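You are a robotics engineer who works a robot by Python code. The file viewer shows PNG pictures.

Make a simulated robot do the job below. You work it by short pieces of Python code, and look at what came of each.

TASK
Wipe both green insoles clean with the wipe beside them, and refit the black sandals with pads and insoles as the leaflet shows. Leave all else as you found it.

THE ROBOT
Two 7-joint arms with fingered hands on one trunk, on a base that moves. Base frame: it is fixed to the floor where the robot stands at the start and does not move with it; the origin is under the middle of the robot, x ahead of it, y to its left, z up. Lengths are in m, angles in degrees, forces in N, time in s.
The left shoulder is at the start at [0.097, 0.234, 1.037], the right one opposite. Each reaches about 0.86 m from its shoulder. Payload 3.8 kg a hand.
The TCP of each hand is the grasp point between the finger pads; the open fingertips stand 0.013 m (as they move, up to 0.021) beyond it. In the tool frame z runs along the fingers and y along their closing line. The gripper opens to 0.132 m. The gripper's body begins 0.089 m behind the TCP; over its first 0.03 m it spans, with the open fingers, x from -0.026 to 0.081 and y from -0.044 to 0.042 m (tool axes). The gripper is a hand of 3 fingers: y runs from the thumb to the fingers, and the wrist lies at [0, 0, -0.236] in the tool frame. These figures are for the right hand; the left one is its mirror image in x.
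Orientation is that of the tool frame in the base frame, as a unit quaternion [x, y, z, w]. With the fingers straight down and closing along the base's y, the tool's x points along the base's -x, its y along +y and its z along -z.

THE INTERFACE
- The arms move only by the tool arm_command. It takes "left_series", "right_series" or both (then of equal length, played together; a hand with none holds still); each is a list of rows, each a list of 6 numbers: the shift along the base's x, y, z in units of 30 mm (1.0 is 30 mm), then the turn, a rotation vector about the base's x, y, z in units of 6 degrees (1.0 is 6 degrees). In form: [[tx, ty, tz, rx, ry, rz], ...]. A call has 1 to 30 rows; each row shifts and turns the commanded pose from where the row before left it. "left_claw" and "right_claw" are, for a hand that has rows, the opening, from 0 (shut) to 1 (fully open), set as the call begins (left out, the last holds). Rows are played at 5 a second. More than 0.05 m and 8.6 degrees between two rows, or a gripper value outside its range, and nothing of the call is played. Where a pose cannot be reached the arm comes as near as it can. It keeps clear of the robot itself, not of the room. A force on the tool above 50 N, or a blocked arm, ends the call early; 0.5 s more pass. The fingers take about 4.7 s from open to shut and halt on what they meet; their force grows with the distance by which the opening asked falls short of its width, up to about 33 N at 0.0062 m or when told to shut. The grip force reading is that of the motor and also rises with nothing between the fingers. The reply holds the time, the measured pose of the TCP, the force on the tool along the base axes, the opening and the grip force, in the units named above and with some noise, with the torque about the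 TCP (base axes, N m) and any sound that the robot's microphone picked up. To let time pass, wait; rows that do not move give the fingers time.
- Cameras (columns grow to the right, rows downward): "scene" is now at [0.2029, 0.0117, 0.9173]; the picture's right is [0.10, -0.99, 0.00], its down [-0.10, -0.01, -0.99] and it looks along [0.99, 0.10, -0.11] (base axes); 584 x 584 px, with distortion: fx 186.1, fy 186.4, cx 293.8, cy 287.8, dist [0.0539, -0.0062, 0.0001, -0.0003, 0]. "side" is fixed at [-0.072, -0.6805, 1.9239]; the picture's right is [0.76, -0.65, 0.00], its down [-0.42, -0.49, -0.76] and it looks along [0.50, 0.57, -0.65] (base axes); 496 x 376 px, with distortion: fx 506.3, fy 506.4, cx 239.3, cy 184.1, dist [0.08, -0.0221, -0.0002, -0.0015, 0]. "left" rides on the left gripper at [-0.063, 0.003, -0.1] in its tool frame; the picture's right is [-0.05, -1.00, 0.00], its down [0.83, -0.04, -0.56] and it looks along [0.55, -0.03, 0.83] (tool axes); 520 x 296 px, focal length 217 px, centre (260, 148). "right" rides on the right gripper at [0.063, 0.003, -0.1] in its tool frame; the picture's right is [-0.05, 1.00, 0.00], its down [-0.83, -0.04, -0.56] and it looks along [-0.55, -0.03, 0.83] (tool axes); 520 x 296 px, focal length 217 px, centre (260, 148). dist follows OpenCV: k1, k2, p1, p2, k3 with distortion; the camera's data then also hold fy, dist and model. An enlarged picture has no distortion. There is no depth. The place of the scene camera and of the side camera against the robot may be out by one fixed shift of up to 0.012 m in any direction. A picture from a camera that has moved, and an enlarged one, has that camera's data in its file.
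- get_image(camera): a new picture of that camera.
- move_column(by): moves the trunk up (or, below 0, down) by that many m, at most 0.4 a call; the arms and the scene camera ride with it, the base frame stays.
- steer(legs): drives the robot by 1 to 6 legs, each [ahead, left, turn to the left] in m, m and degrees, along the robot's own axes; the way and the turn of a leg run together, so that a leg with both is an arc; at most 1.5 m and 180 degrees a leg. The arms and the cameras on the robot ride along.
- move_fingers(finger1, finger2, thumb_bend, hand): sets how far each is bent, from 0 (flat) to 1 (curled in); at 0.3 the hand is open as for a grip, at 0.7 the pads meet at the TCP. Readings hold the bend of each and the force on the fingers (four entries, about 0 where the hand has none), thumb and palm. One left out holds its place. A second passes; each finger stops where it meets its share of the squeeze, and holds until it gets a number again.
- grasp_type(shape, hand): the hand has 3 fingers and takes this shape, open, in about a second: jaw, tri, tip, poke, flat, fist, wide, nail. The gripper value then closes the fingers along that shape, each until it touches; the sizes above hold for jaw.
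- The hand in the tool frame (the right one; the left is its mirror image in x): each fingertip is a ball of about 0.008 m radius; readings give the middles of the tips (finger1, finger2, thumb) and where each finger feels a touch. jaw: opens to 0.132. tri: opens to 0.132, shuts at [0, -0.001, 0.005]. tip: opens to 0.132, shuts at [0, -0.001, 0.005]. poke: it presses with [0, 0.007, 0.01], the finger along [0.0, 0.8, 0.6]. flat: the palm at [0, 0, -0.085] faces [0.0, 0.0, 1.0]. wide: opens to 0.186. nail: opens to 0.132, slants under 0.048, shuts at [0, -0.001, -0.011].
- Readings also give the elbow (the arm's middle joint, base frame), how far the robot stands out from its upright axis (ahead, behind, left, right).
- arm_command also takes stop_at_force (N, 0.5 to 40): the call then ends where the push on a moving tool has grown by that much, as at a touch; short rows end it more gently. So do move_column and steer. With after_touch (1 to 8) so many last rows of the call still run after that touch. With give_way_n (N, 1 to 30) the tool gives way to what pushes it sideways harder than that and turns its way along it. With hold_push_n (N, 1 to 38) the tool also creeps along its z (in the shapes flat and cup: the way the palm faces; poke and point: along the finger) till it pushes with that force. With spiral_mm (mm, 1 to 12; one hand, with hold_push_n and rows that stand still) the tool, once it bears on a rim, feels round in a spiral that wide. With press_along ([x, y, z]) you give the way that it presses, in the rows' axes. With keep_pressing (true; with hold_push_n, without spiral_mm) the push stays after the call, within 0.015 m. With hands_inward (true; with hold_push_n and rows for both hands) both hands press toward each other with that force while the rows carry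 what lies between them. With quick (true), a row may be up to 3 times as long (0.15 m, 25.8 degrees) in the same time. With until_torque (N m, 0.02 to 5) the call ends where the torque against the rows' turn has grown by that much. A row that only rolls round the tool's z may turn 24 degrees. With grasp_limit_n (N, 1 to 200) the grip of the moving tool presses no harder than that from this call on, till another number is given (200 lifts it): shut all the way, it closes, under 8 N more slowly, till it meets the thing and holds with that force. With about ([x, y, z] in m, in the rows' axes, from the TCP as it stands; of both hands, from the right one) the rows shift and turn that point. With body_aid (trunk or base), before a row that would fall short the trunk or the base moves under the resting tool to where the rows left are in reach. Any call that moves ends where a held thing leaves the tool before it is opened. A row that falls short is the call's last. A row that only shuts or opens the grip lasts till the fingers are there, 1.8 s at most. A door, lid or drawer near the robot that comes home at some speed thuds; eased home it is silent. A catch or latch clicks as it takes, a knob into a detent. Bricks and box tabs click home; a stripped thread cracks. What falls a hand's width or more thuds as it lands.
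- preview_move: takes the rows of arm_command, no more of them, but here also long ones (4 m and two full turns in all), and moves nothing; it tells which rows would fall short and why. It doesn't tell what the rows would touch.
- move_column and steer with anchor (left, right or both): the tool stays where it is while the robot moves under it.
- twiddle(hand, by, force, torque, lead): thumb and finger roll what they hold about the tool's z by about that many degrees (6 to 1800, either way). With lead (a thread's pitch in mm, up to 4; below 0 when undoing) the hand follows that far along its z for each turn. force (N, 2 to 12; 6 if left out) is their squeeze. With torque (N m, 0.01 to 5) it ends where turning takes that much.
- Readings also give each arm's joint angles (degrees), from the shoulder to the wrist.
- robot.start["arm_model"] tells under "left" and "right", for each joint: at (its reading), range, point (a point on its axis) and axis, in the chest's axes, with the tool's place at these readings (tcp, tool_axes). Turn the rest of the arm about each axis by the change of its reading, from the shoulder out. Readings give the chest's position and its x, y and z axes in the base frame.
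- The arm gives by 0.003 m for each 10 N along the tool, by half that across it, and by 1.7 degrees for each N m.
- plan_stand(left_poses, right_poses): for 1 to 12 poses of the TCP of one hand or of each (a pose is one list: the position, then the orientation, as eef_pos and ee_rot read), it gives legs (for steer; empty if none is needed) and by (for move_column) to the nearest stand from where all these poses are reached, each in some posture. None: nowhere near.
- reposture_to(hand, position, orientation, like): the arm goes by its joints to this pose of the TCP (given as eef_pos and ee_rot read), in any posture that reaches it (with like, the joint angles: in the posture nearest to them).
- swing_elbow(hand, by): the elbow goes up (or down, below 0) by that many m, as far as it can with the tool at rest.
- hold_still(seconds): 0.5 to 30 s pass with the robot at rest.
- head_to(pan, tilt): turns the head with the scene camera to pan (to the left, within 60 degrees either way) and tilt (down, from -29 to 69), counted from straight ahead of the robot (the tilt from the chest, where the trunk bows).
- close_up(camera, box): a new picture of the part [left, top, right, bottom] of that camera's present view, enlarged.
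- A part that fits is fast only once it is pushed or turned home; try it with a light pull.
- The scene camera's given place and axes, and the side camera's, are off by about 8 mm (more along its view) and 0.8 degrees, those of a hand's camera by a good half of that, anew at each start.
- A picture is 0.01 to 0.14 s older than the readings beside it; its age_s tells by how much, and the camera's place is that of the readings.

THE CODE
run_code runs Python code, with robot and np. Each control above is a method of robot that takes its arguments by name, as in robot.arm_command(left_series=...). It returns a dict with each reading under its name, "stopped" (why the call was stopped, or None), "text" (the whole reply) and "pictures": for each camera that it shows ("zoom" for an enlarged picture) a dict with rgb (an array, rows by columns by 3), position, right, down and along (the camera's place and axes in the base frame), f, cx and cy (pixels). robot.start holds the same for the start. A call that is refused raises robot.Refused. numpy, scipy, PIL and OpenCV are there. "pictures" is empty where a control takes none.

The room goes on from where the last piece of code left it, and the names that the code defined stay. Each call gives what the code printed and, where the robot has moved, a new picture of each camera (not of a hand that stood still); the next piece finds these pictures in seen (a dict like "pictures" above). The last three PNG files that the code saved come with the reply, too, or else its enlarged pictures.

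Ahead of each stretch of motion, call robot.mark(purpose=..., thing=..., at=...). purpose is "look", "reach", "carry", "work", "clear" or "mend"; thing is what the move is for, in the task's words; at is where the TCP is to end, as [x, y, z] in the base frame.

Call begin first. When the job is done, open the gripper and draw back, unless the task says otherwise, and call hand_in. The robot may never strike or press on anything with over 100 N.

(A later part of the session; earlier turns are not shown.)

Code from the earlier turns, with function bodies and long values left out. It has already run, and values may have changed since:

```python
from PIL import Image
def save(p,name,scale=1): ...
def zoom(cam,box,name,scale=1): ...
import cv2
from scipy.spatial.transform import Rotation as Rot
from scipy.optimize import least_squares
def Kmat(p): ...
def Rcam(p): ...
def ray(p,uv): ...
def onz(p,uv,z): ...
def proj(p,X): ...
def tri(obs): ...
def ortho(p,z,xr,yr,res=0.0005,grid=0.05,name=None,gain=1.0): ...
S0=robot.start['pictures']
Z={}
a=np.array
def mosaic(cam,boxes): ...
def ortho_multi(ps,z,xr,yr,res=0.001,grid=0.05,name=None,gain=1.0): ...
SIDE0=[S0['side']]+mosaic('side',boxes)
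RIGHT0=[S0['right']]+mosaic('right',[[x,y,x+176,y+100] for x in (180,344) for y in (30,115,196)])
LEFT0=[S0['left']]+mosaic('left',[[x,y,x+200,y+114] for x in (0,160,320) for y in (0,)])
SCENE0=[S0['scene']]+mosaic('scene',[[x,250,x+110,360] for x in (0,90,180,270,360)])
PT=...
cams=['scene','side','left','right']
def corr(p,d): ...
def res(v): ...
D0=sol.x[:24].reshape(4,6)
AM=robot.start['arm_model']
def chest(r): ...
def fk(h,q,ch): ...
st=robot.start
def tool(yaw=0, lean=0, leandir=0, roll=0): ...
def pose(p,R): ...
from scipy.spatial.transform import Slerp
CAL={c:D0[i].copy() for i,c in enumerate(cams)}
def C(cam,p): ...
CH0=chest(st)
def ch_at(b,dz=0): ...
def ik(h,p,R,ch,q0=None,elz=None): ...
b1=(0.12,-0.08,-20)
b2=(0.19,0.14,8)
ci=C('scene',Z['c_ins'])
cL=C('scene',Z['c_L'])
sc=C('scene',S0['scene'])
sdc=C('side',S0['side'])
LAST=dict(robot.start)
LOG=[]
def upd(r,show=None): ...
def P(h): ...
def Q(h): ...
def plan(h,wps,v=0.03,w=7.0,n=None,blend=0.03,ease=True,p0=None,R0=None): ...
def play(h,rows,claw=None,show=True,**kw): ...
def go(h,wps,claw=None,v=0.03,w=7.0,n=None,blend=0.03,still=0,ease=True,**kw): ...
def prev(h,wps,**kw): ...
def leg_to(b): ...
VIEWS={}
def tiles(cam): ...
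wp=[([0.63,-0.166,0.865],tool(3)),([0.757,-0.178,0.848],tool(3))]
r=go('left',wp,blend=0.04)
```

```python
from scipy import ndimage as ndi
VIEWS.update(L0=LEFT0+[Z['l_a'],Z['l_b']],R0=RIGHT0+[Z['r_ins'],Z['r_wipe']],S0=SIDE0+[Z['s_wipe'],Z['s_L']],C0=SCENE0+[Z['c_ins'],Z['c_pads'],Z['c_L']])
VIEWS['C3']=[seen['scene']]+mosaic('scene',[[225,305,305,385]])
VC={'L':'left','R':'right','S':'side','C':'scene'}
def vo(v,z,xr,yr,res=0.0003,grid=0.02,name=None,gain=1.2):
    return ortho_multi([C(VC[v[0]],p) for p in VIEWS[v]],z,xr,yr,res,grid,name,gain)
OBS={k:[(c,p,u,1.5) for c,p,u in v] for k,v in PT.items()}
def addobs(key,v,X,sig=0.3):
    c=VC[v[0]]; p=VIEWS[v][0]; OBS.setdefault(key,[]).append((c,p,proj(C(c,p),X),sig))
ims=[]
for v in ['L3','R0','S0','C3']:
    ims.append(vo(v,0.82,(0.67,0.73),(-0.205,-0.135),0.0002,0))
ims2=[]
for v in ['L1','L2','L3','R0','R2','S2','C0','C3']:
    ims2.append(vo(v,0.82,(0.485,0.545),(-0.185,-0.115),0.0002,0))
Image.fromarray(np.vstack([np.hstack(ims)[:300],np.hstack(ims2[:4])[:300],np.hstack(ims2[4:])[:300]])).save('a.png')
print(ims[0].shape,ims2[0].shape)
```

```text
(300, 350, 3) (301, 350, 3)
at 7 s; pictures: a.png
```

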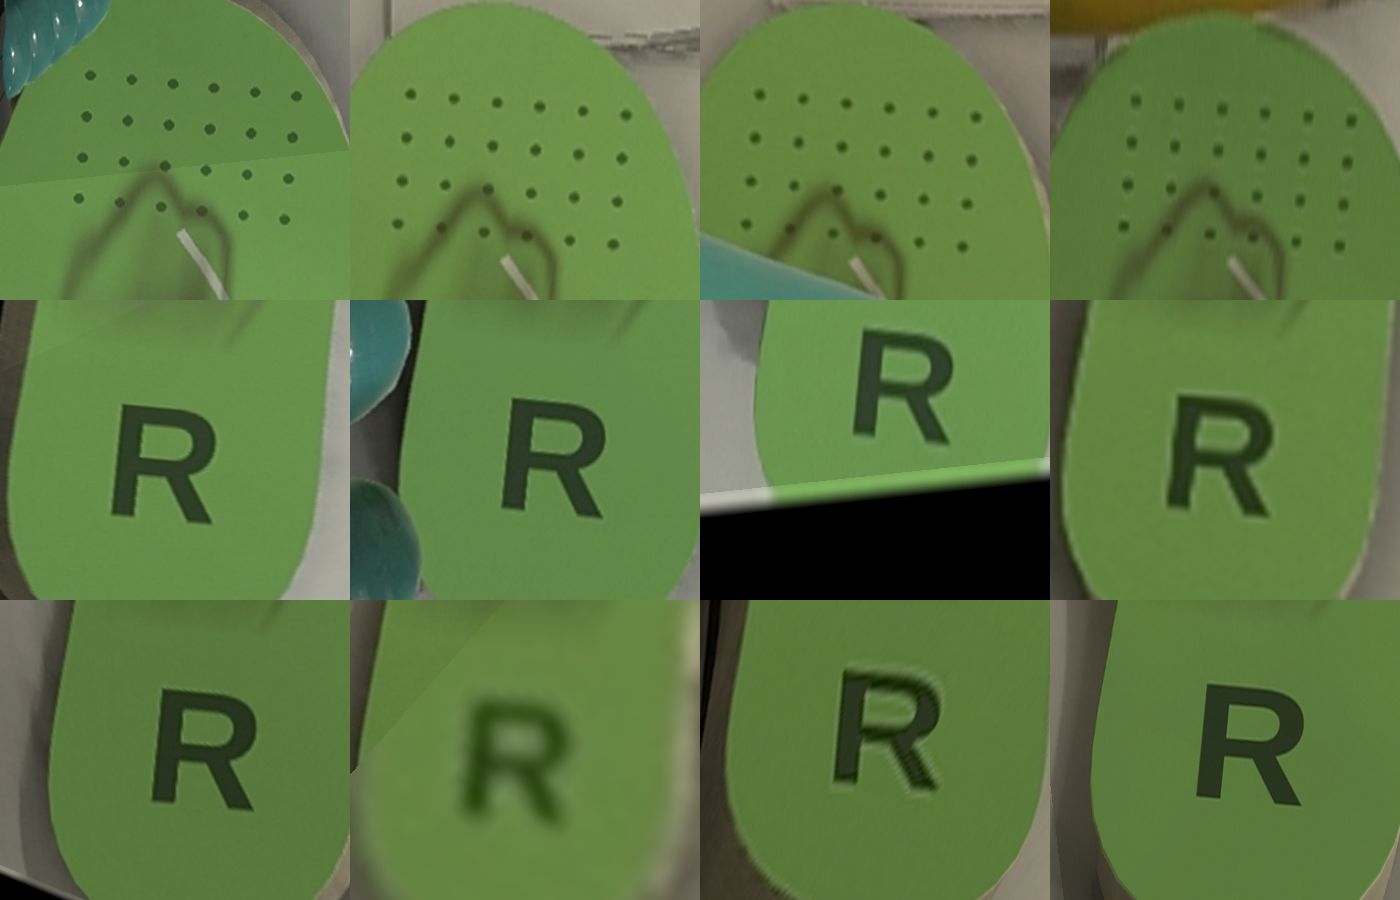

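```python
def o2w(px,z,xr,yr,res): return np.array([xr[1]-(px[1]-0.5)*res,yr[1]-(px[0]-0.5)*res,z])
dd={'L3':[(90.5,75.5),(296.5,96.5),(79,198.5),(284.5,219.5)],'R0':[(411-350,94),(626-350,115.5),(398-350,224),(613.5-350,244.5)],
 'S0':[(759.5-700,94.5),(976.5-700,117.5),(746.5-700,224),(962.5-700,247)],'C3':[(1136-1050,101),(1351-1050,121),(1124-1050,226.5),(1340-1050,246)]}
for v,L in dd.items():
    for i,px in enumerate(L): addobs('Rdot%d'%i,v,o2w(px,0.82,(0.67,0.73),(-0.205,-0.135),0.0002))
rr={'L1':[(121,104.5),(213,224.5)],'L2':[(512-350,98),(603-350,218.5)],'L3':[(863-700,29),(950-700,144)],'R0':[(1177-1050,94),(1271-1050,218)],
 'R2':[(162,88.5),(254.5,211)],'C0':[(845-700,68),(938-700,193)],'C3':[(1207.5-1050,84),(1302-1050,206)]}
for v,L in rr.items():
    for i,px in enumerate(L): addobs('Rlet%d'%i,v,o2w(px,0.82,(0.485,0.545),(-0.185,-0.115),0.0002))
addobs('y1','L3',o2w((786,177),0.806,(0.66,0.86),(-0.3,-0.04),0.0003),1.5)
addobs('y2','L3',o2w((73,286),0.806,(0.66,0.86),(-0.3,-0.04),0.0003),1.5)
SAMEZ=[['Rdot0','Rdot1','Rdot2','Rdot3','Rlet0','Rlet1']]
FIX=[]  # (cam,p,uv,X,sig)
ZFIX={}
def BA(verbose=True):
    keys=[k for k in OBS if len(OBS[k])>=2]
    X0=np.array([tri([(C(c,p),u) for c,p,u,s in OBS[k]])[0] for k in keys])
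    vid={}
    for k in keys:
        for c,p,u,s in OBS[k]: vid.setdefault((c,)+tuple(np.round(p['position'],4)),len(vid))
    nv=len(vid)
    def res(v):
        D=v[:24].reshape(4,6); E=v[24:24+6*nv].reshape(nv,6); X=v[24+6*nv:].reshape(-1,3); r=[]
        for i,k in enumerate(keys):
            for c,p,u,s in OBS[k]:
                r+=list((proj(corr(p,D[cams.index(c)]+E[vid[(c,)+tuple(np.round(p['position'],4))]]),X[i])-u)/s)
        for c,p,u,Xf,s in FIX: r+=list((proj(corr(p,D[cams.index(c)]),Xf)-u)/s)
        for g in SAMEZ:
            zz=X[[keys.index(k) for k in g if k in keys],2]; r+=list((zz-zz.mean())/0.0002)
        for k,(z,s) in ZFIX.items(): r.append((X[keys.index(k),2]-z)/s)
        for i,c in enumerate(cams):
            s=1 if i<2 else 0.55
            r+=list(D[i,:3]/(0.006*s))+list(D[i,3:]/(np.radians(0.55)*s))
        r+=list((E/np.r_[[0.0003]*3,[0.0005]*3]).ravel())
        return np.array(r)
    sol=least_squares(res,np.r_[np.array([CAL[c] for c in cams]).ravel(),np.zeros(6*nv),X0.ravel()],loss='soft_l1',x_scale=0.001,max_nfev=15)
    D=sol.x[:24].reshape(4,6)
    for i,c in enumerate(cams): CAL[c]=D[i].copy(); print(c,(D[i,:3]*1000).round(1),np.degrees(D[i,3:]).round(2))
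    print('cost',sol.cost)
    XX=dict(zip(keys,sol.x[24+6*nv:].reshape(-1,3)))
    if verbose:
        for k,x in XX.items(): print(k,x)
    return XX
import time; t=time.time(); XX=BA(); print(time.time()-t)
def tipsW(h): return P(h)+Q(h).apply(np.array(LAST[h+'_fingertips']))
def overlay_balls(p,Xs,name,scale=2,rad=0.008):
    im=cv2.resize(np.ascontiguousarray(p['rgb']).astype('uint8'),None,fx=scale,fy=scale,interpolation=cv2.INTER_CUBIC)
    for X in Xs:
        d=X-p['position']; L=np.linalg.norm(d); d/=L; u=np.cross(d,[0.3,0.2,1]); u/=np.linalg.norm(u); w=np.cross(d,u)
        an=np.linspace(0,2*np.pi,40); rr=rad*L/np.sqrt(L*L-rad*rad)
        for q in proj(p,X+rr*(np.outer(np.cos(an),u)+np.outer(np.sin(an),w)))*scale: cv2.circle(im,(int(q[0]),int(q[1])),1,(255,0,255),-1)
    Image.fromarray(im).save(name)
pz=robot.close_up(camera='left',box=[170,80,370,194])['pictures']['zoom']
overlay_balls(C('left',pz),tipsW('left'),'a.png'); print(pz['position'],seen['left']['position'],Q('left').inv().apply(pz['position']-P('left')))
ps=robot.close_up(camera='scene',box=[235,265,305,325])['pictures']['zoom']
overlay_balls(C('scene',ps),tipsW('left'),'b.png')
```

```text
scene [ 4.7  2.9 -9.3] [ 0.1  -0.07 -0.46]
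side [ 2.9  1.4 -1.5] [-0.12  0.59  0.39]
left [-3.5  1.1 -3.4] [-0.16 -0.04 -0.15]
right [ 1.4  5.4 -3.9] [-0.08 -0.    0.23]
cost 42.42138305447004
shelfFR_b [ 0.6812 -0.2673  1.185 ]
shelfBR_b [ 0.8808 -0.2873  1.1835]
shelfFL_t [0.7722 0.6386 1.1957]
leafTR [ 0.8348 -0.2602  1.4597]
leafBL [0.7269 0.1663 1.2032]
brk [ 0.887  -0.2683  1.0591]
tableBR [ 0.8709 -0.303   0.8017]
blueR [ 0.5143 -0.069   0.8267]
blueL [0.5102 0.0801 0.8258]
y1 [ 0.8086 -0.2727  0.8094]
y2 [ 0.7759 -0.0569  0.8084]
w1 [ 0.7386 -0.2179  0.808 ]
w2 [ 0.8206 -0.1429  0.8093]
w3 [ 0.8264 -0.2168  0.8065]
rackFR [ 0.4971 -0.0852  0.8089]
rackFL [0.4914 0.1706 0.8081]
Rdot0 [ 0.7117 -0.1488  0.8187]
Rdot1 [ 0.7073 -0.1922  0.8187]
Rdot2 [ 0.6857 -0.1464  0.8187]
Rdot3 [ 0.6814 -0.1897  0.8187]
Rlet0 [ 0.5256 -0.1431  0.8187]
Rlet1 [ 0.5009 -0.1618  0.8188]
5.163910627365112
[ 0.821  -0.1698  0.9457] [ 0.821  -0.1698  0.9457] [-0.064   0.0029 -0.1003]
at 7 s; pictures: a.png, b.png
```

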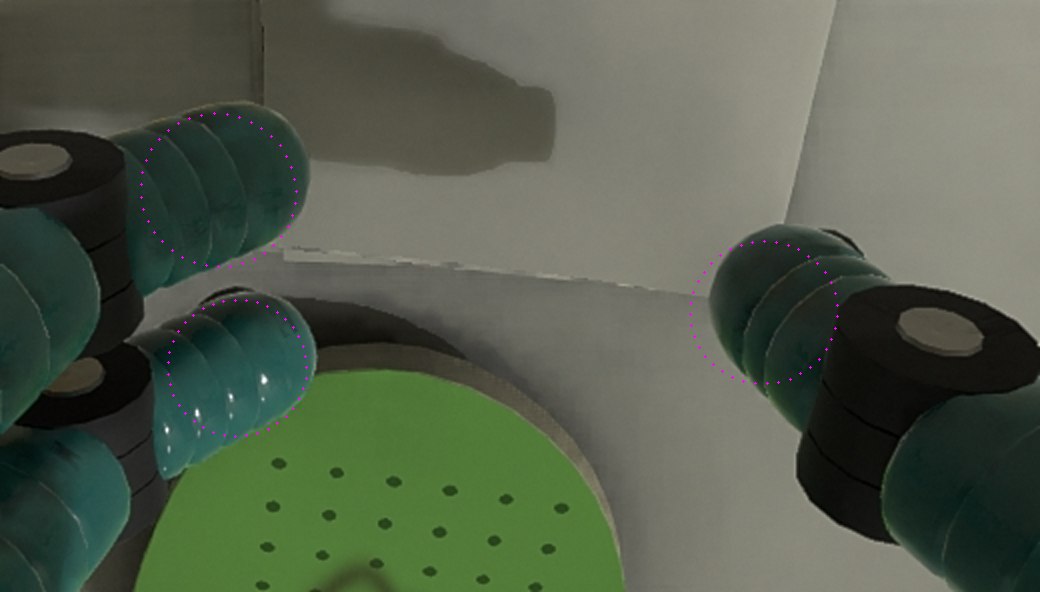

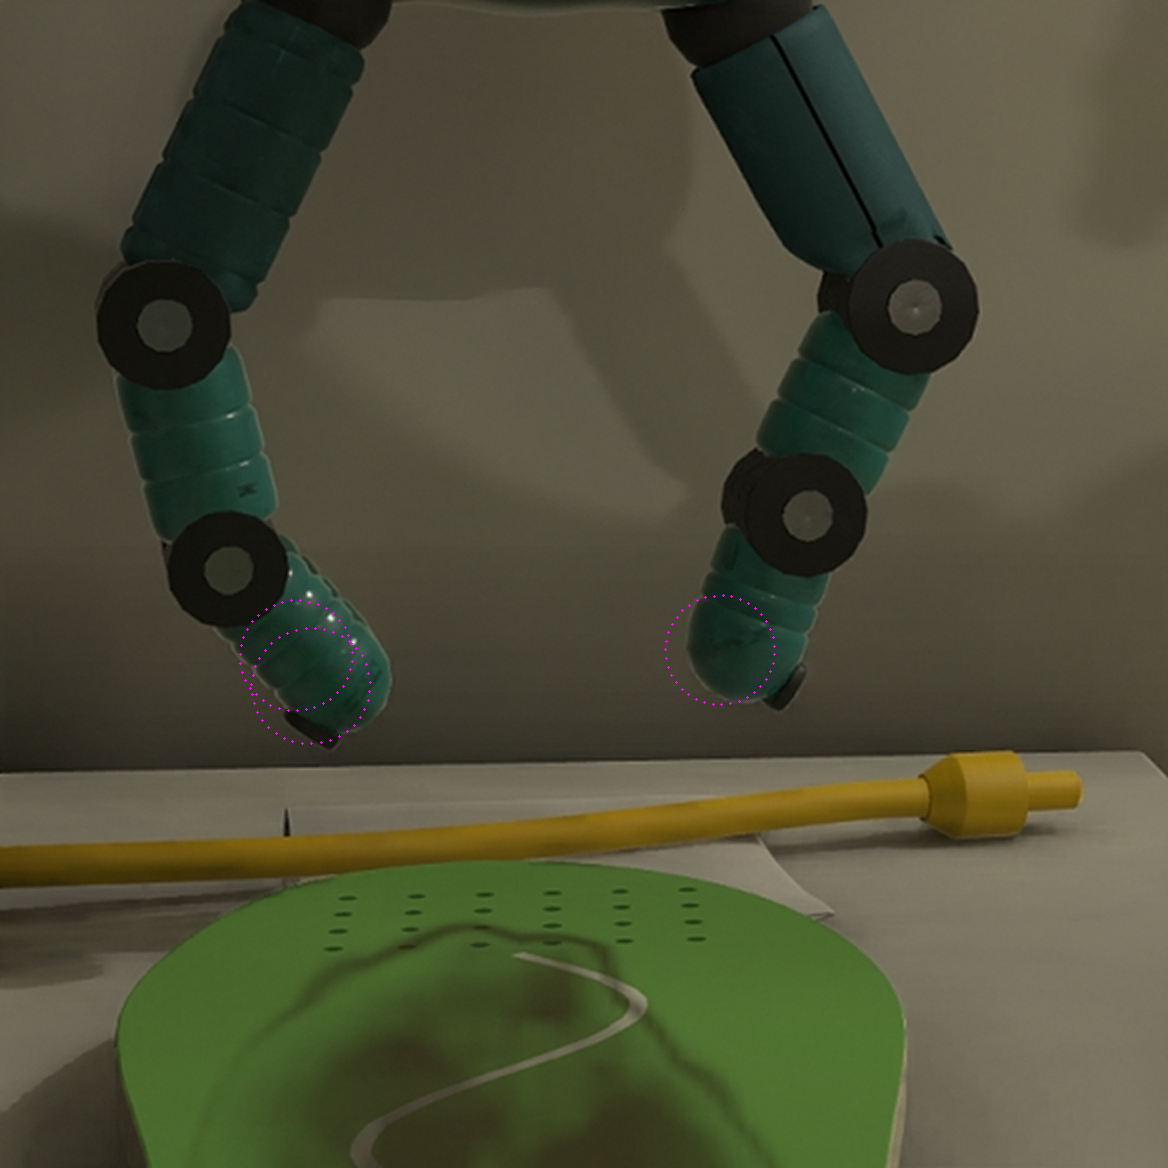

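```python
T=tipsW('left')
for X,u in zip(T,[(229,181),(246,360),(793,308)]): FIX.append(('left',pz,a(u)/2,X,1.5))
FIX.append(('scene',ps,a((333,676))/2,T[1],1.5)); FIX.append(('scene',ps,a((747,643))/2,T[2],1.5))
XX=BA(False)
pr1=robot.close_up(camera='right',box=[330,85,450,165])['pictures']['zoom']
pr2=robot.close_up(camera='right',box=[70,105,190,175])['pictures']['zoom']
overlay_balls(C('right',pr1),tipsW('right'),'a.png');overlay_balls(C('right',pr2),tipsW('right'),'b.png',rad=0.0088)
for i in range(4):
    r=robot.get_image(camera='left'); print(r.get('left_eef_pos'),r['pictures']['left']['position'],r.get('left_fingertips'))
```

```text
scene [  2.4   7.6 -14.5] [ 0.52 -0.04 -0.2 ]
side [  3.8   4.1 -12.7] [-0.02  0.36  0.44]
left [-4.7  1.1  0.3] [-0.44 -0.37 -0.21]
right [ 0.9  1.6 -6.6] [0.02 0.09 0.15]
cost 22.878604069710548
None [ 0.821  -0.1698  0.9457] None
None [ 0.821  -0.1698  0.9457] None
None [ 0.821  -0.1698  0.9457] None
None [ 0.821  -0.1698  0.9457] None
at 7 s; pictures: a.png, b.png
```

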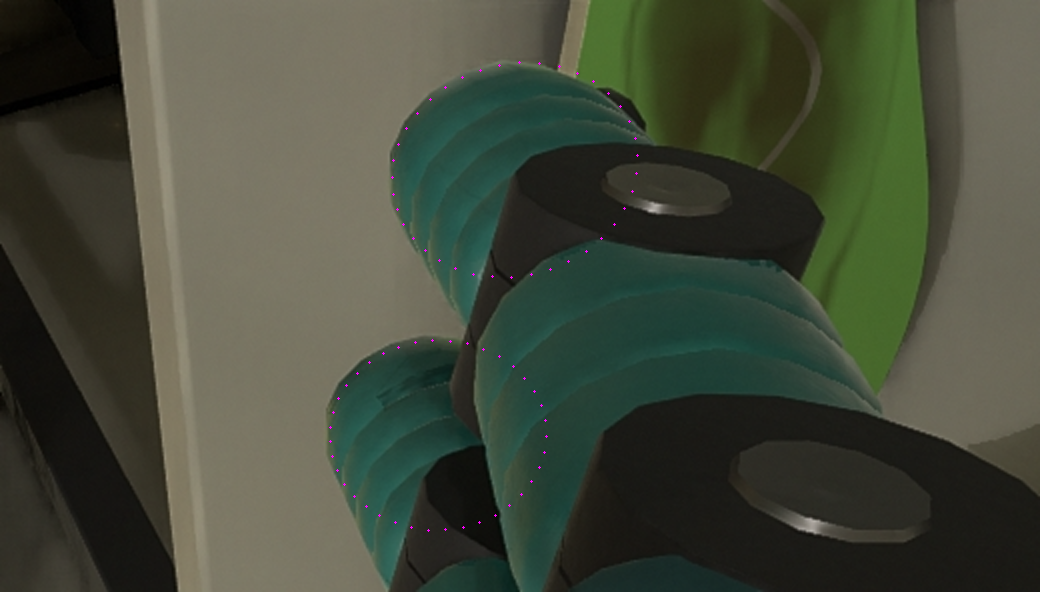

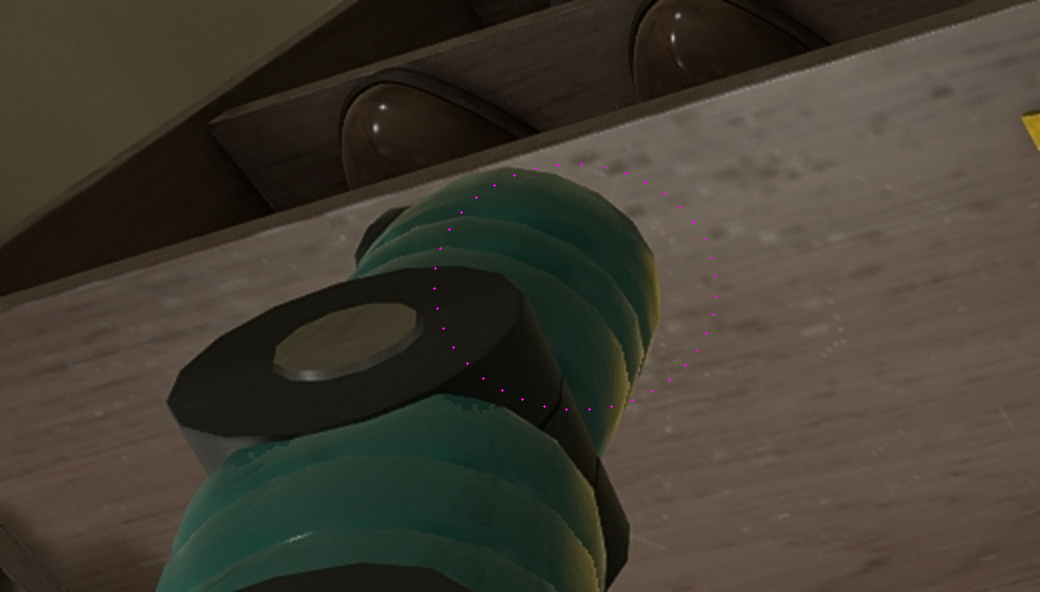

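```python
T=tipsW('right')
for X,p,d in zip(T,[pr1,pr1,pr2],[(-2,-1),(-3,-4),(-56,4)]): FIX.append(('right',p,proj(C('right',p),X)+a(d)/2,X,3))
XX=BA()
vo('L3',0.809,(0.66,0.86),(-0.3,-0.04),0.0003,0.02,'a.png')
for r in [robot.start]+LOG:
    for h in ('left','right'):
        if h in r['pictures']:
            R=Rot.from_quat(r[h+'_ee_rot']); p=r['pictures'][h]
            print(h,R.inv().apply(p['position']-r[h+'_eef_pos']),R.inv().apply(p['along']),R.inv().apply(p['right']))
```

```text
scene [  2.3   7.7 -14.1] [ 0.51 -0.04 -0.18]
side [  4.    4.1 -11.6] [-0.03  0.35  0.46]
left [-4.8  1.3  0.4] [-0.34 -0.35 -0.24]
right [ 2.4  1.3 -4.9] [0.01 0.01 0.14]
cost 29.295928066631774
shelfFR_b [ 0.6773 -0.2688  1.1861]
shelfBR_b [ 0.877  -0.2888  1.1849]
shelfFL_t [0.7637 0.6403 1.1992]
leafTR [ 0.8291 -0.2642  1.4631]
leafBL [0.7217 0.1674 1.2052]
brk [ 0.8839 -0.2689  1.0593]
tableBR [ 0.8705 -0.3028  0.7987]
blueR [ 0.5106 -0.0665  0.8231]
blueL [0.507  0.0834 0.8235]
y1 [ 0.806  -0.2713  0.8063]
y2 [ 0.7729 -0.0545  0.806 ]
w1 [ 0.7366 -0.2162  0.8042]
w2 [ 0.8192 -0.1404  0.8054]
w3 [ 0.8249 -0.215   0.8027]
rackFR [ 0.4935 -0.0828  0.8055]
rackFL [0.4884 0.1743 0.806 ]
Rdot0 [ 0.7089 -0.1469  0.8161]
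Rdot1 [ 0.7046 -0.1903  0.8161]
Rdot2 [ 0.6828 -0.1444  0.8161]
Rdot3 [ 0.6785 -0.1878  0.8161]
Rlet0 [ 0.5214 -0.1407  0.8161]
Rlet1 [ 0.4967 -0.1594  0.8161]
left [-0.0622  0.0018 -0.0998] [ 0.5541 -0.0302  0.8319] [-0.053  -0.9986 -0.0009]
right [ 0.0641  0.0061 -0.0996] [-0.5537 -0.0265  0.8323] [-0.0509  0.9987 -0.0021]
at 7 s; pictures: a.png
```

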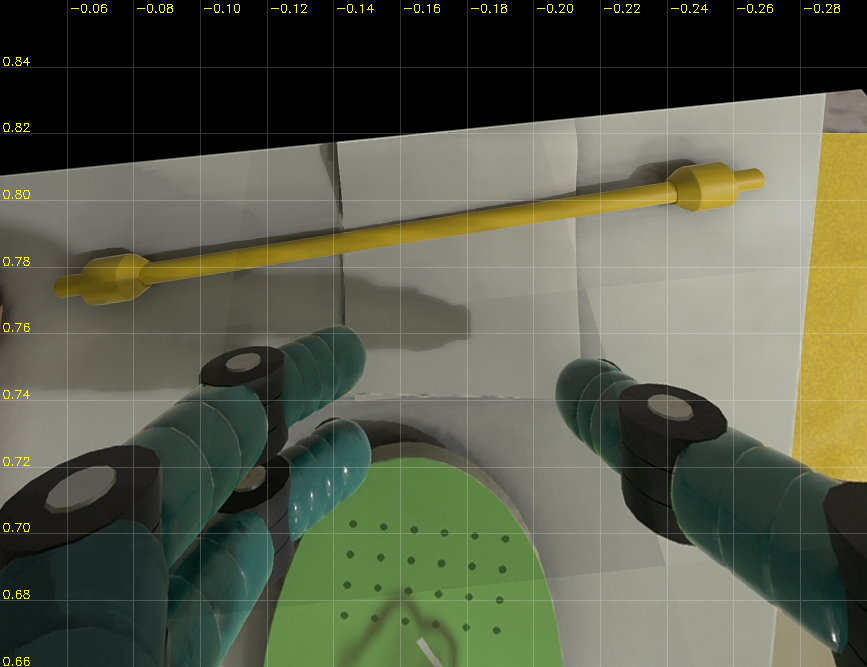

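```python
MNT={'left':a([-0.063,0.003,-0.1]),'right':a([0.063,0.003,-0.1])}
def mrot(al,ri):
    al=a(al);ri=a(ri); return Rcam(dict(right=ri,down=np.cross(al,ri),along=al))
MR={'left':mrot([0.5540,-0.0290,0.8320],[-0.052,-0.9986,0.0]),'right':mrot([-0.5540,-0.0290,0.8320],[-0.052,0.9986,0.0])}
def tool_from(h,p):
    R=Rot.from_matrix(Rcam(p).T@MR[h]); return p['position']-R.apply(MNT[h]),R
rv=lambda R: np.degrees((R*tool().inv()).as_rotvec()).round(2)
tt={v:tool_from(VC[v[0]],VIEWS[v][0]) for v in ['L0','L1','L2','L3','R0','R2']}
for v in tt: print(v,tt[v][0],rv(tt[v][1]))
print(tt['L1'][0]-tt['L0'][0],a([0.46,0.08,0.94])-a([0.5273,0.2457,1.0158]))
print(tt['L3'][0]-tt['L2'][0],a([0.757,-0.178,0.848])-a([0.5818,-0.1572,0.9409]))
for r in [robot.start]+LOG:
    for h in ('left','right'): print(h,r[h+'_eef_pos'],fk(h,r[h+'_joint angles'],chest(r))[0], r['chest position'],r['robot x, y, heading'])
print(tool_from('right',robot.get_image(camera='right')['pictures']['right'])[0])
```

```text
L0 [0.5265 0.2444 1.0156] [-0.05  0.01  0.06]
L1 [0.4592 0.0808 0.9399] [ 0.37  0.12 21.93]
L2 [ 0.5826 -0.1563  0.9406] [-0.02 -0.04  2.66]
L3 [ 0.7582 -0.1758  0.8457] [ 0.02 -0.01  2.75]
R0 [ 0.4043 -0.1684  1.041 ] [ 0.13  0.03 -0.05]
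R2 [ 0.4488 -0.3753  1.0424] [ -0.03  -0.11 -19.17]
[-0.0673 -0.1636 -0.0757] [-0.0673 -0.1657 -0.0758]
[ 0.1757 -0.0194 -0.0949] [ 0.1752 -0.0208 -0.0929]
left [0.5273, 0.2457, 1.0158] [0.5271 0.2455 1.0154] [0.05, -0.0008, 1.03] [-0.0019, 0.0014, -0.1]
right [0.4055, -0.1718, 1.0414] [ 0.405  -0.1717  1.0394] [0.05, -0.0008, 1.03] [-0.0019, 0.0014, -0.1]
left [0.4581, 0.0807, 0.9408] [0.4583 0.082  0.9401] [0.0492, 0.0008, 1.0312] [-0.0019, 0.0014, -0.1]
right [0.4055, -0.1717, 1.0414] [ 0.4044 -0.1699  1.0402] [0.0492, 0.0008, 1.0312] [-0.0019, 0.0014, -0.1]
left [0.5818, -0.1572, 0.9409] [ 0.5816 -0.1563  0.939 ] [0.1688, -0.0984, 1.0306] [0.1219, -0.0808, -19.3]
right [0.4487, -0.3749, 1.0399] [ 0.4482 -0.3763  1.0394] [0.1688, -0.0984, 1.0306] [0.1219, -0.0808, -19.3]
left [0.7572, -0.1758, 0.8454] [ 0.7573 -0.1765  0.8447] [0.1687, -0.0984, 1.0307] [0.1223, -0.0811, -19.3]
right [0.4485, -0.3749, 1.0402] [ 0.448  -0.3764  1.0397] [0.1687, -0.0984, 1.0307] [0.1223, -0.0811, -19.3]
[ 0.4487 -0.3752  1.0428]
at 7 s; pictures: none, as the robot has not moved
```

```python
_TP={}
def TP(h):
    key=(h,len(LOG))
    if key not in _TP: _TP[key]=tool_from(h,robot.get_image(camera=h)['pictures'][h])
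    return _TP[key]
def P(h): return TP(h)[0].copy()
def Q(h): return TP(h)[1]
T=tipsW('left'); TR=tipsW('right')
for i,X in enumerate([T[0],T[1],T[2],T[1],T[2],TR[0],TR[1],TR[2]]):
    f=list(FIX[i]); f[3]=X; FIX[i]=tuple(f)
XX=BA(False); print(XX['Rdot0'],XX['w1'],XX['w2'],XX['tableBR'])
r=go('left',[([0.7625,-0.178,0.826],tool(3))],v=0.012,ease=False)
r=go('left',[([0.7625,-0.178,0.808],tool(3))],v=0.003,ease=False,stop_at_force=3)
print(P('left'),r['text'])
zoom('left',[170,40,370,154],'a.png',2)
```

```text
scene [  1.8   7.3 -13.3] [ 0.51 -0.   -0.19]
side [  4.    3.4 -12. ] [-0.02  0.38  0.46]
left [-4.6  0.6 -0.6] [-0.36 -0.38 -0.22]
right [ 3.   3.  -5.8] [ 0.09 -0.08  0.11]
cost 27.62143039898312
[ 0.7099 -0.1468  0.8165] [ 0.7375 -0.2162  0.8048] [ 0.8204 -0.1404  0.8056] [ 0.8715 -0.303   0.7991]
left t 7.3 pos [0.7612, -0.1795, 0.8278] rv [-0.1 -0.1  3.2] F [0.1, 0.6, 0.4] w 0.0432 ff [0.0, 0.0, 0.0, 0.0, 0.1, 0.0] stop None
   > left joints allow a turn about the tool's z of: [150.0, -190.0]
left t 9.1 pos [0.7618, -0.1784, 0.8166] rv [ 0.  -0.2  3.2] F [0.8, 0.2, 0.9] w 0.044 ff [0.1, 0.0, 0.0, 0.1, 0.0, 0.1] stop stopped in row 7 (left hand): the force on the tool changed by as much as was asked; the commanded pose now lies on the row's line, as far along as the tool got
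   > left joints allow a turn about the tool's z of: [150.0, -190.0]
   > stopped in row 7 (left hand): the force on the tool changed by as much as was asked; the commanded pose now lies on the row's line, as far along as the tool got
[ 0.7625 -0.1778  0.8165] time: 9.1
left_eef_pos: [0.7618, -0.1784, 0.8166]
left_ee_rot: [-0.028, 1.0, 0.0, 0.002]
left_force: [0.8, 0.2, 0.9]
left_moment: [0.02, -0.01, 0.01]
left_gripper_width: 0.044
left_finger_force: 0.1
left_shape: jaw
left_bend: [0.57, 0.57, 0.57]
left_finger forces: [0.1, 0.0, 0.0, 0.1, 0.0, 0.1]
left_fingertips: [[-0.0117, 0.0294, 0.0053], [0.0117, 0.0297, 0.0052], [0.0002, -0.0301, 0.0043]]
left_joint angles: [117.6, 45.8, -77.7, 66.5, -85.8, 89.1, -20.9]
left_elbow: [0.6134, 0.0786, 1.058]
right_eef_pos: [0.4484, -0.375, 1.0401]
right_ee_rot: [0.168, 0.986, 0.0, 0.0]
right_force: [-0.1, 0.1, 0.0]
right_moment: [0.01, -0.01, 0.02]
right_gripper_width: 0.132
right_finger_force: 0.0
right_shape: jaw
right_bend: [0.3, 0.3, 0.3]
right_finger forces: [0.0, 0.1, 0.0, 0.0, 0.1, 0.0]
right_fingertips: [[0.0123, 0.0738, 0.0047], [-0.0118, 0.0742, 0.005], [0.0006, -0.0743, 0.0041]]
right_joint angles: [126.3, 70.6, -49.1, 112.6, 119.7, -115.1, -9.1]
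right_elbow: [0.3, -0.5967, 1.14]
left joints allow a turn about the tool's z of: [150.0, -190.0]
trunk travel left (down, up): [-0.332, 0.15]
robot x, y, heading: [0.1223, -0.0811, -19.3]
stands out: [0.719, 0.282, 0.384, 0.499]
chest position: [0.1686, -0.0984, 1.0306]
chest axes: [[0.814, -0.2833, -0.5071], [0.3288, 0.9444, 0.0], [0.4789, -0.1667, 0.8619]]
head pan, tilt: [5.9, 6.1]
stopped in row 7 (left hand): the force on the tool changed by as much as was asked; the commanded pose now lies on the row's line, as far along as the tool got
at 9 s; pictures: scene, left, side, a.png
```

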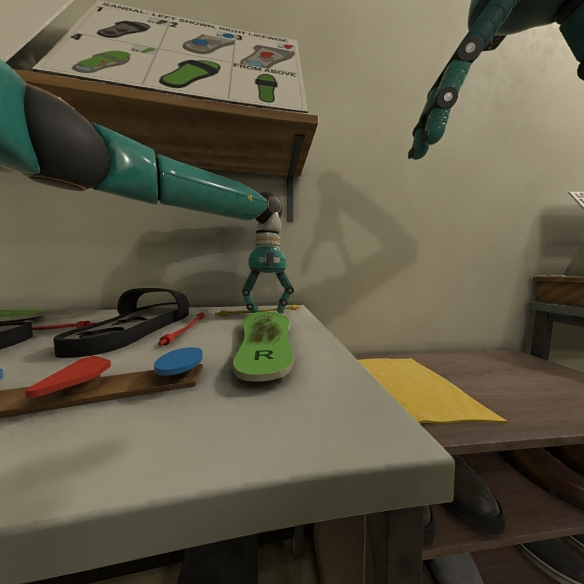

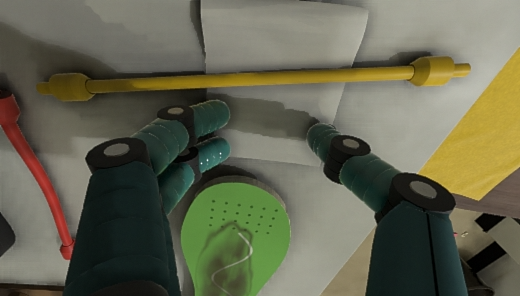

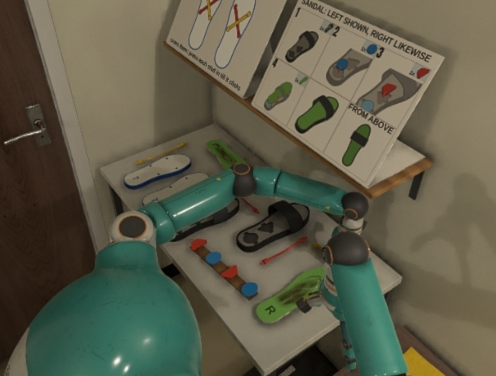

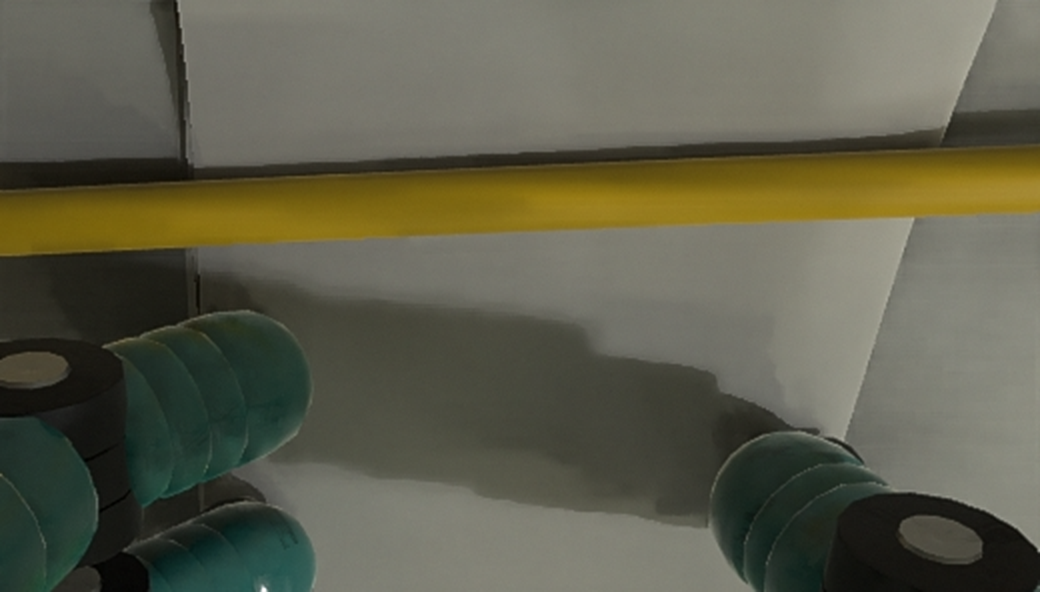

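```python
Z0=[0]*6
r=play('left',[Z0]*3,hold_push_n=4)
r=play('left',[Z0]*4,claw=0,hold_push_n=4,grasp_limit_n=20)
print(P('left'),r['left_fingertips'],r['left_finger_force'])
zoom('left',[140,20,400,168],'a.png',2)
zoom('scene',[225,265,315,335],'b.png',1.5)
```

```text
left t 9.9 pos [0.7618, -0.1786, 0.8165] rv [-0.1 -0.2  3.2] F [0.3, -1.5, 4.6] w 0.0431 ff [0.0, 0.0, 0.0, 0.0, 0.0, 0.0] stop None
   > left joints allow a turn about the tool's z of: [150.0, -190.0]
left t 13.1 pos [0.762, -0.1788, 0.8171] rv [-0.1 -0.2  3.2] F [0.7, -0.6, 2.9] w 0.0002 ff [0.1, 0.0, 0.0, 0.0, 0.1, 0.0] stop None
   > left joints allow a turn about the tool's z of: [150.0, -190.0]
[ 0.7621 -0.1787  0.8168] [[-0.0119, 0.0067, 0.0054], [0.0116, 0.0053, 0.005], [0.0004, -0.0078, 0.005]] 20.3
at 13 s; pictures: scene, left, side, a.png, b.png
```

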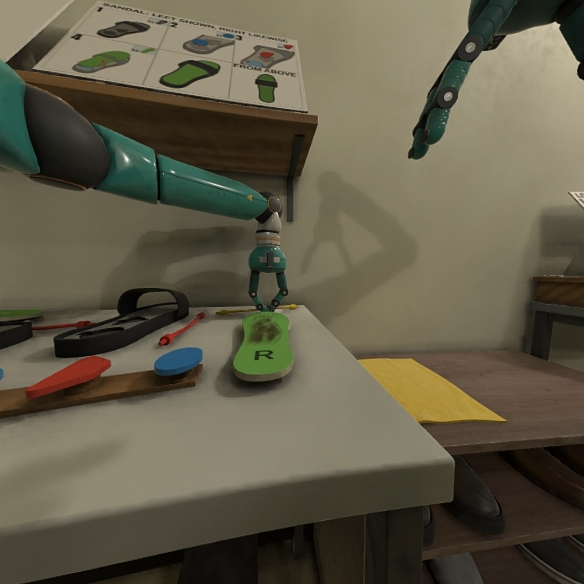

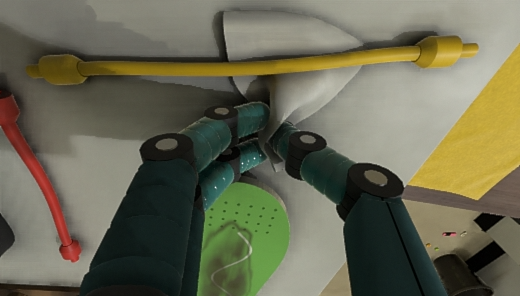

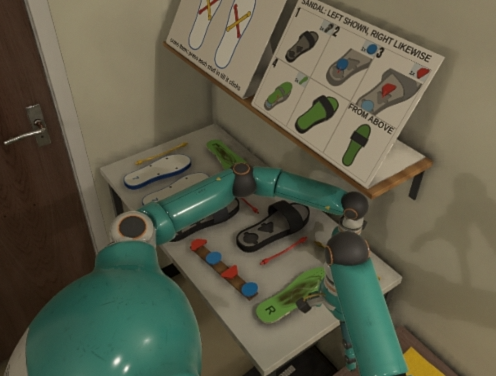

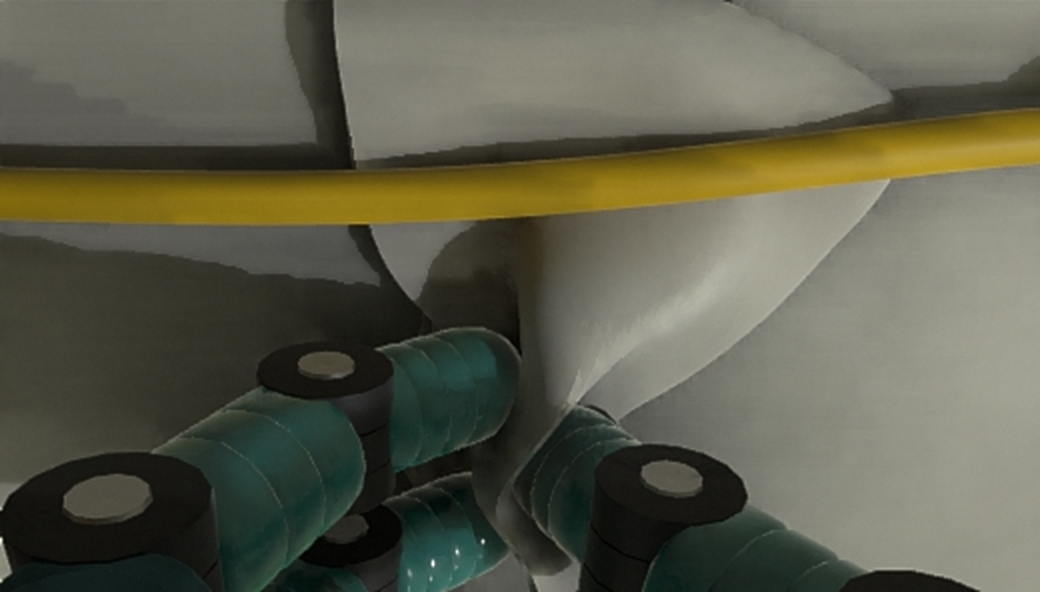

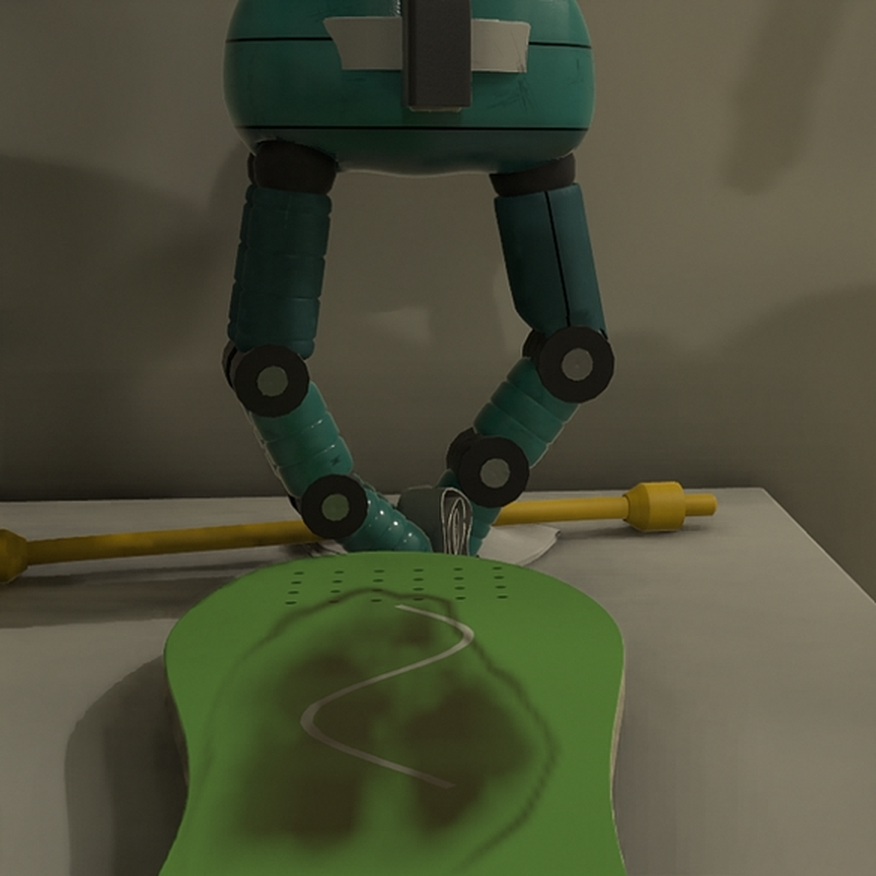

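```python
robot.mark(purpose='carry',thing='wipe',at=[0.69,-0.165,0.84])
r=go('left',[([0.752,-0.178,0.838],tool(3)),([0.725,-0.173,0.843],tool(1))],v=0.007,blend=0.01)
zoom('scene',[205,255,325,345],'b.png',1.5)
zoom('side',[290,220,400,300],'a.png',2)
```

```text
left t 15.5 pos [0.7242, -0.1712, 0.8401] rv [ 0.  -0.1  0.8] F [-0.2, -0.3, 0.1] w 0.0002 ff [0.0, 0.1, 0.1, 0.0, 0.0, 0.1] stop None
   > left joints allow a turn about the tool's z of: [150.0, -190.0]
at 16 s; pictures: scene, left, side, b.png, a.png
```

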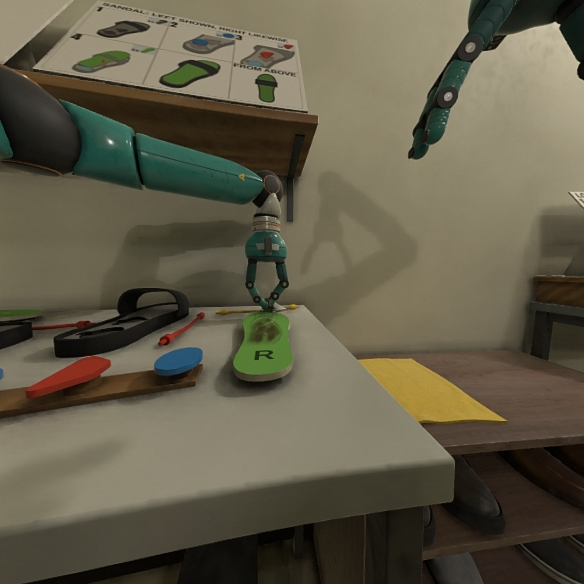

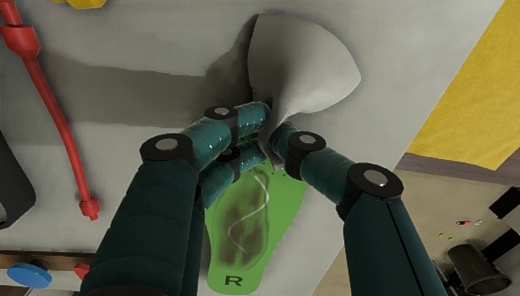

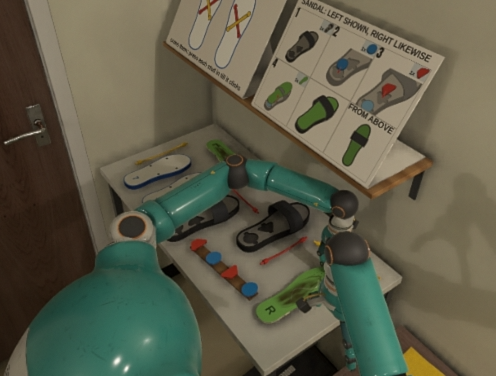

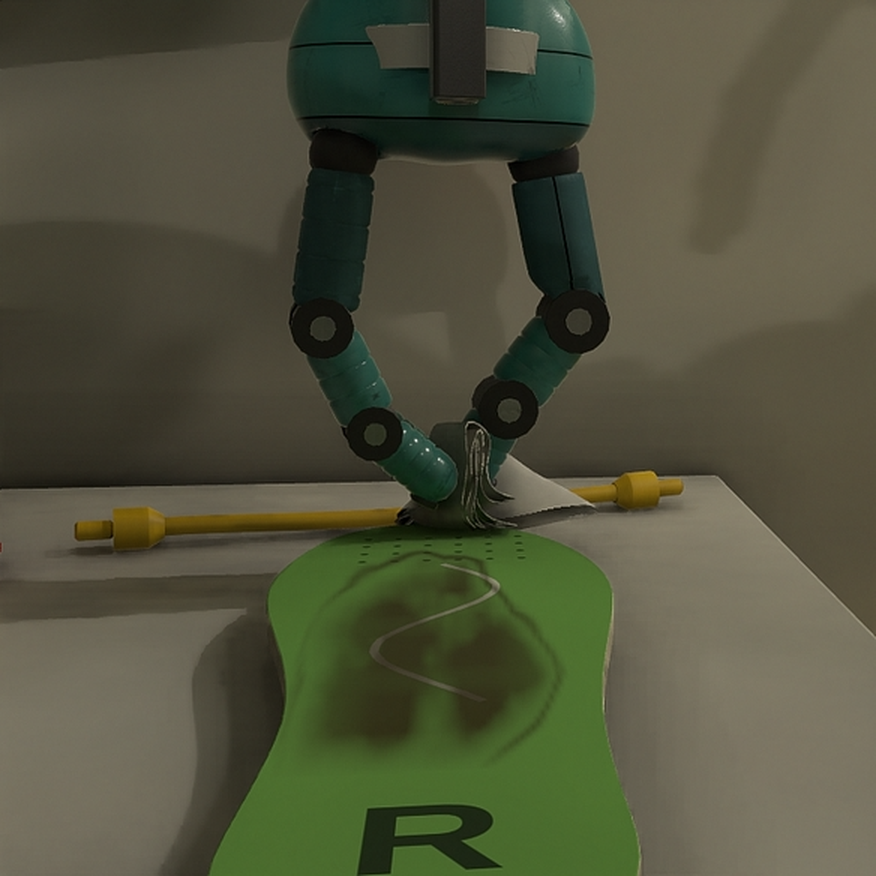

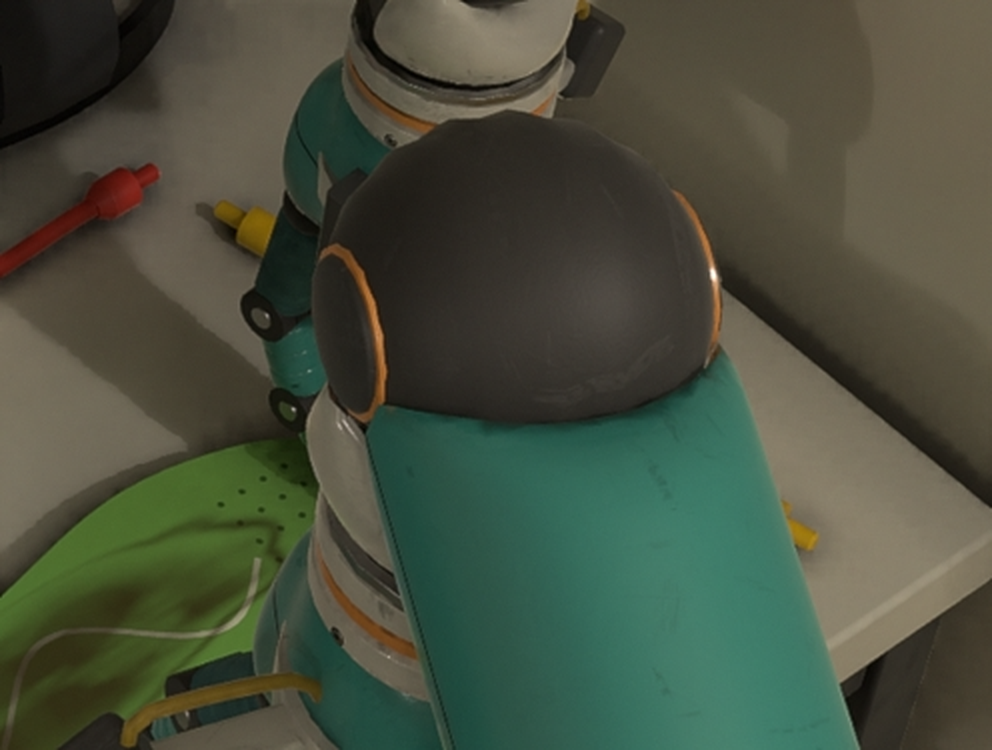

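```python
def view(cam,name,boxes=None):
    p=robot.get_image(camera=cam)['pictures'][cam]
    VIEWS[name]=tiles(cam) if boxes is None else [p]+mosaic(cam,boxes)
view('scene','C4',[[225,305,305,385]])
RA=np.radians(-5.6); RO=a([0.51,-0.149])
def rp(s,t,z): return [RO[0]+s*np.cos(RA)-t*np.sin(RA),RO[1]+s*np.sin(RA)+t*np.cos(RA),z]
robot.mark(purpose='work',thing='wipe on the right green insole',at=rp(0.03,0,0.833))
r=go('left',[(rp(0.165,0,0.841),tool(-5))],v=0.015)
r=go('left',[(rp(0.165,0,0.828),tool(-5))],v=0.003,ease=False,stop_at_force=2)
print(P('left'))
r=go('left',[(rp(0.15,0,P('left')[2]),tool(-5))],v=0.005,ease=False,hold_push_n=3)
print(P('left'))
view('scene','C5',[[225,305,305,385]])
Image.fromarray(np.hstack([vo(v,0.8165,(0.45,0.75),(-0.22,-0.10),0.0004) for v in ['C4','C5']])).save('a.png')
zoom('scene',[225,275,305,345],'b.png',1.5)
```

```text
left t 17.4 pos [0.6755, -0.1661, 0.8401] rv [-0.3  0.  -4.8] F [0.3, -0.2, 0.4] w 0.0002 ff [0.1, 0.0, 0.0, 0.0, 0.1, 0.0] stop None
   > left joints allow a turn about the tool's z of: [160.0, -180.0]
left t 19.0 pos [0.6752, -0.1663, 0.8341] rv [-0.3  0.  -4.8] F [-0.5, 0.3, 1.4] w 0.0002 ff [0.0, 0.1, 0.1, 0.1, 0.0, 0.1] stop stopped in row 4 (left hand): the force on the tool changed by as much as was asked; the commanded pose now lies on the row's line, as far along as the tool got
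   > left joints allow a turn about the tool's z of: [160.0, -180.0]
   > stopped in row 4 (left hand): the force on the tool changed by as much as was asked; the commanded pose now lies on the row's line, as far along as the tool got
[ 0.6748 -0.1659  0.8351]
left t 20.4 pos [0.6594, -0.1635, 0.835] rv [ 0.1 -0.1 -5.3] F [1.3, -0.3, 2.2] w 0.0002 ff [0.0, 0.0, 0.0, 0.1, 0.0, 0.1] stop None
   > left joints allow a turn about the tool's z of: [160.0, -180.0]
[ 0.6596 -0.1639  0.836 ]
at 21 s; pictures: scene, left, side, a.png, b.png
```

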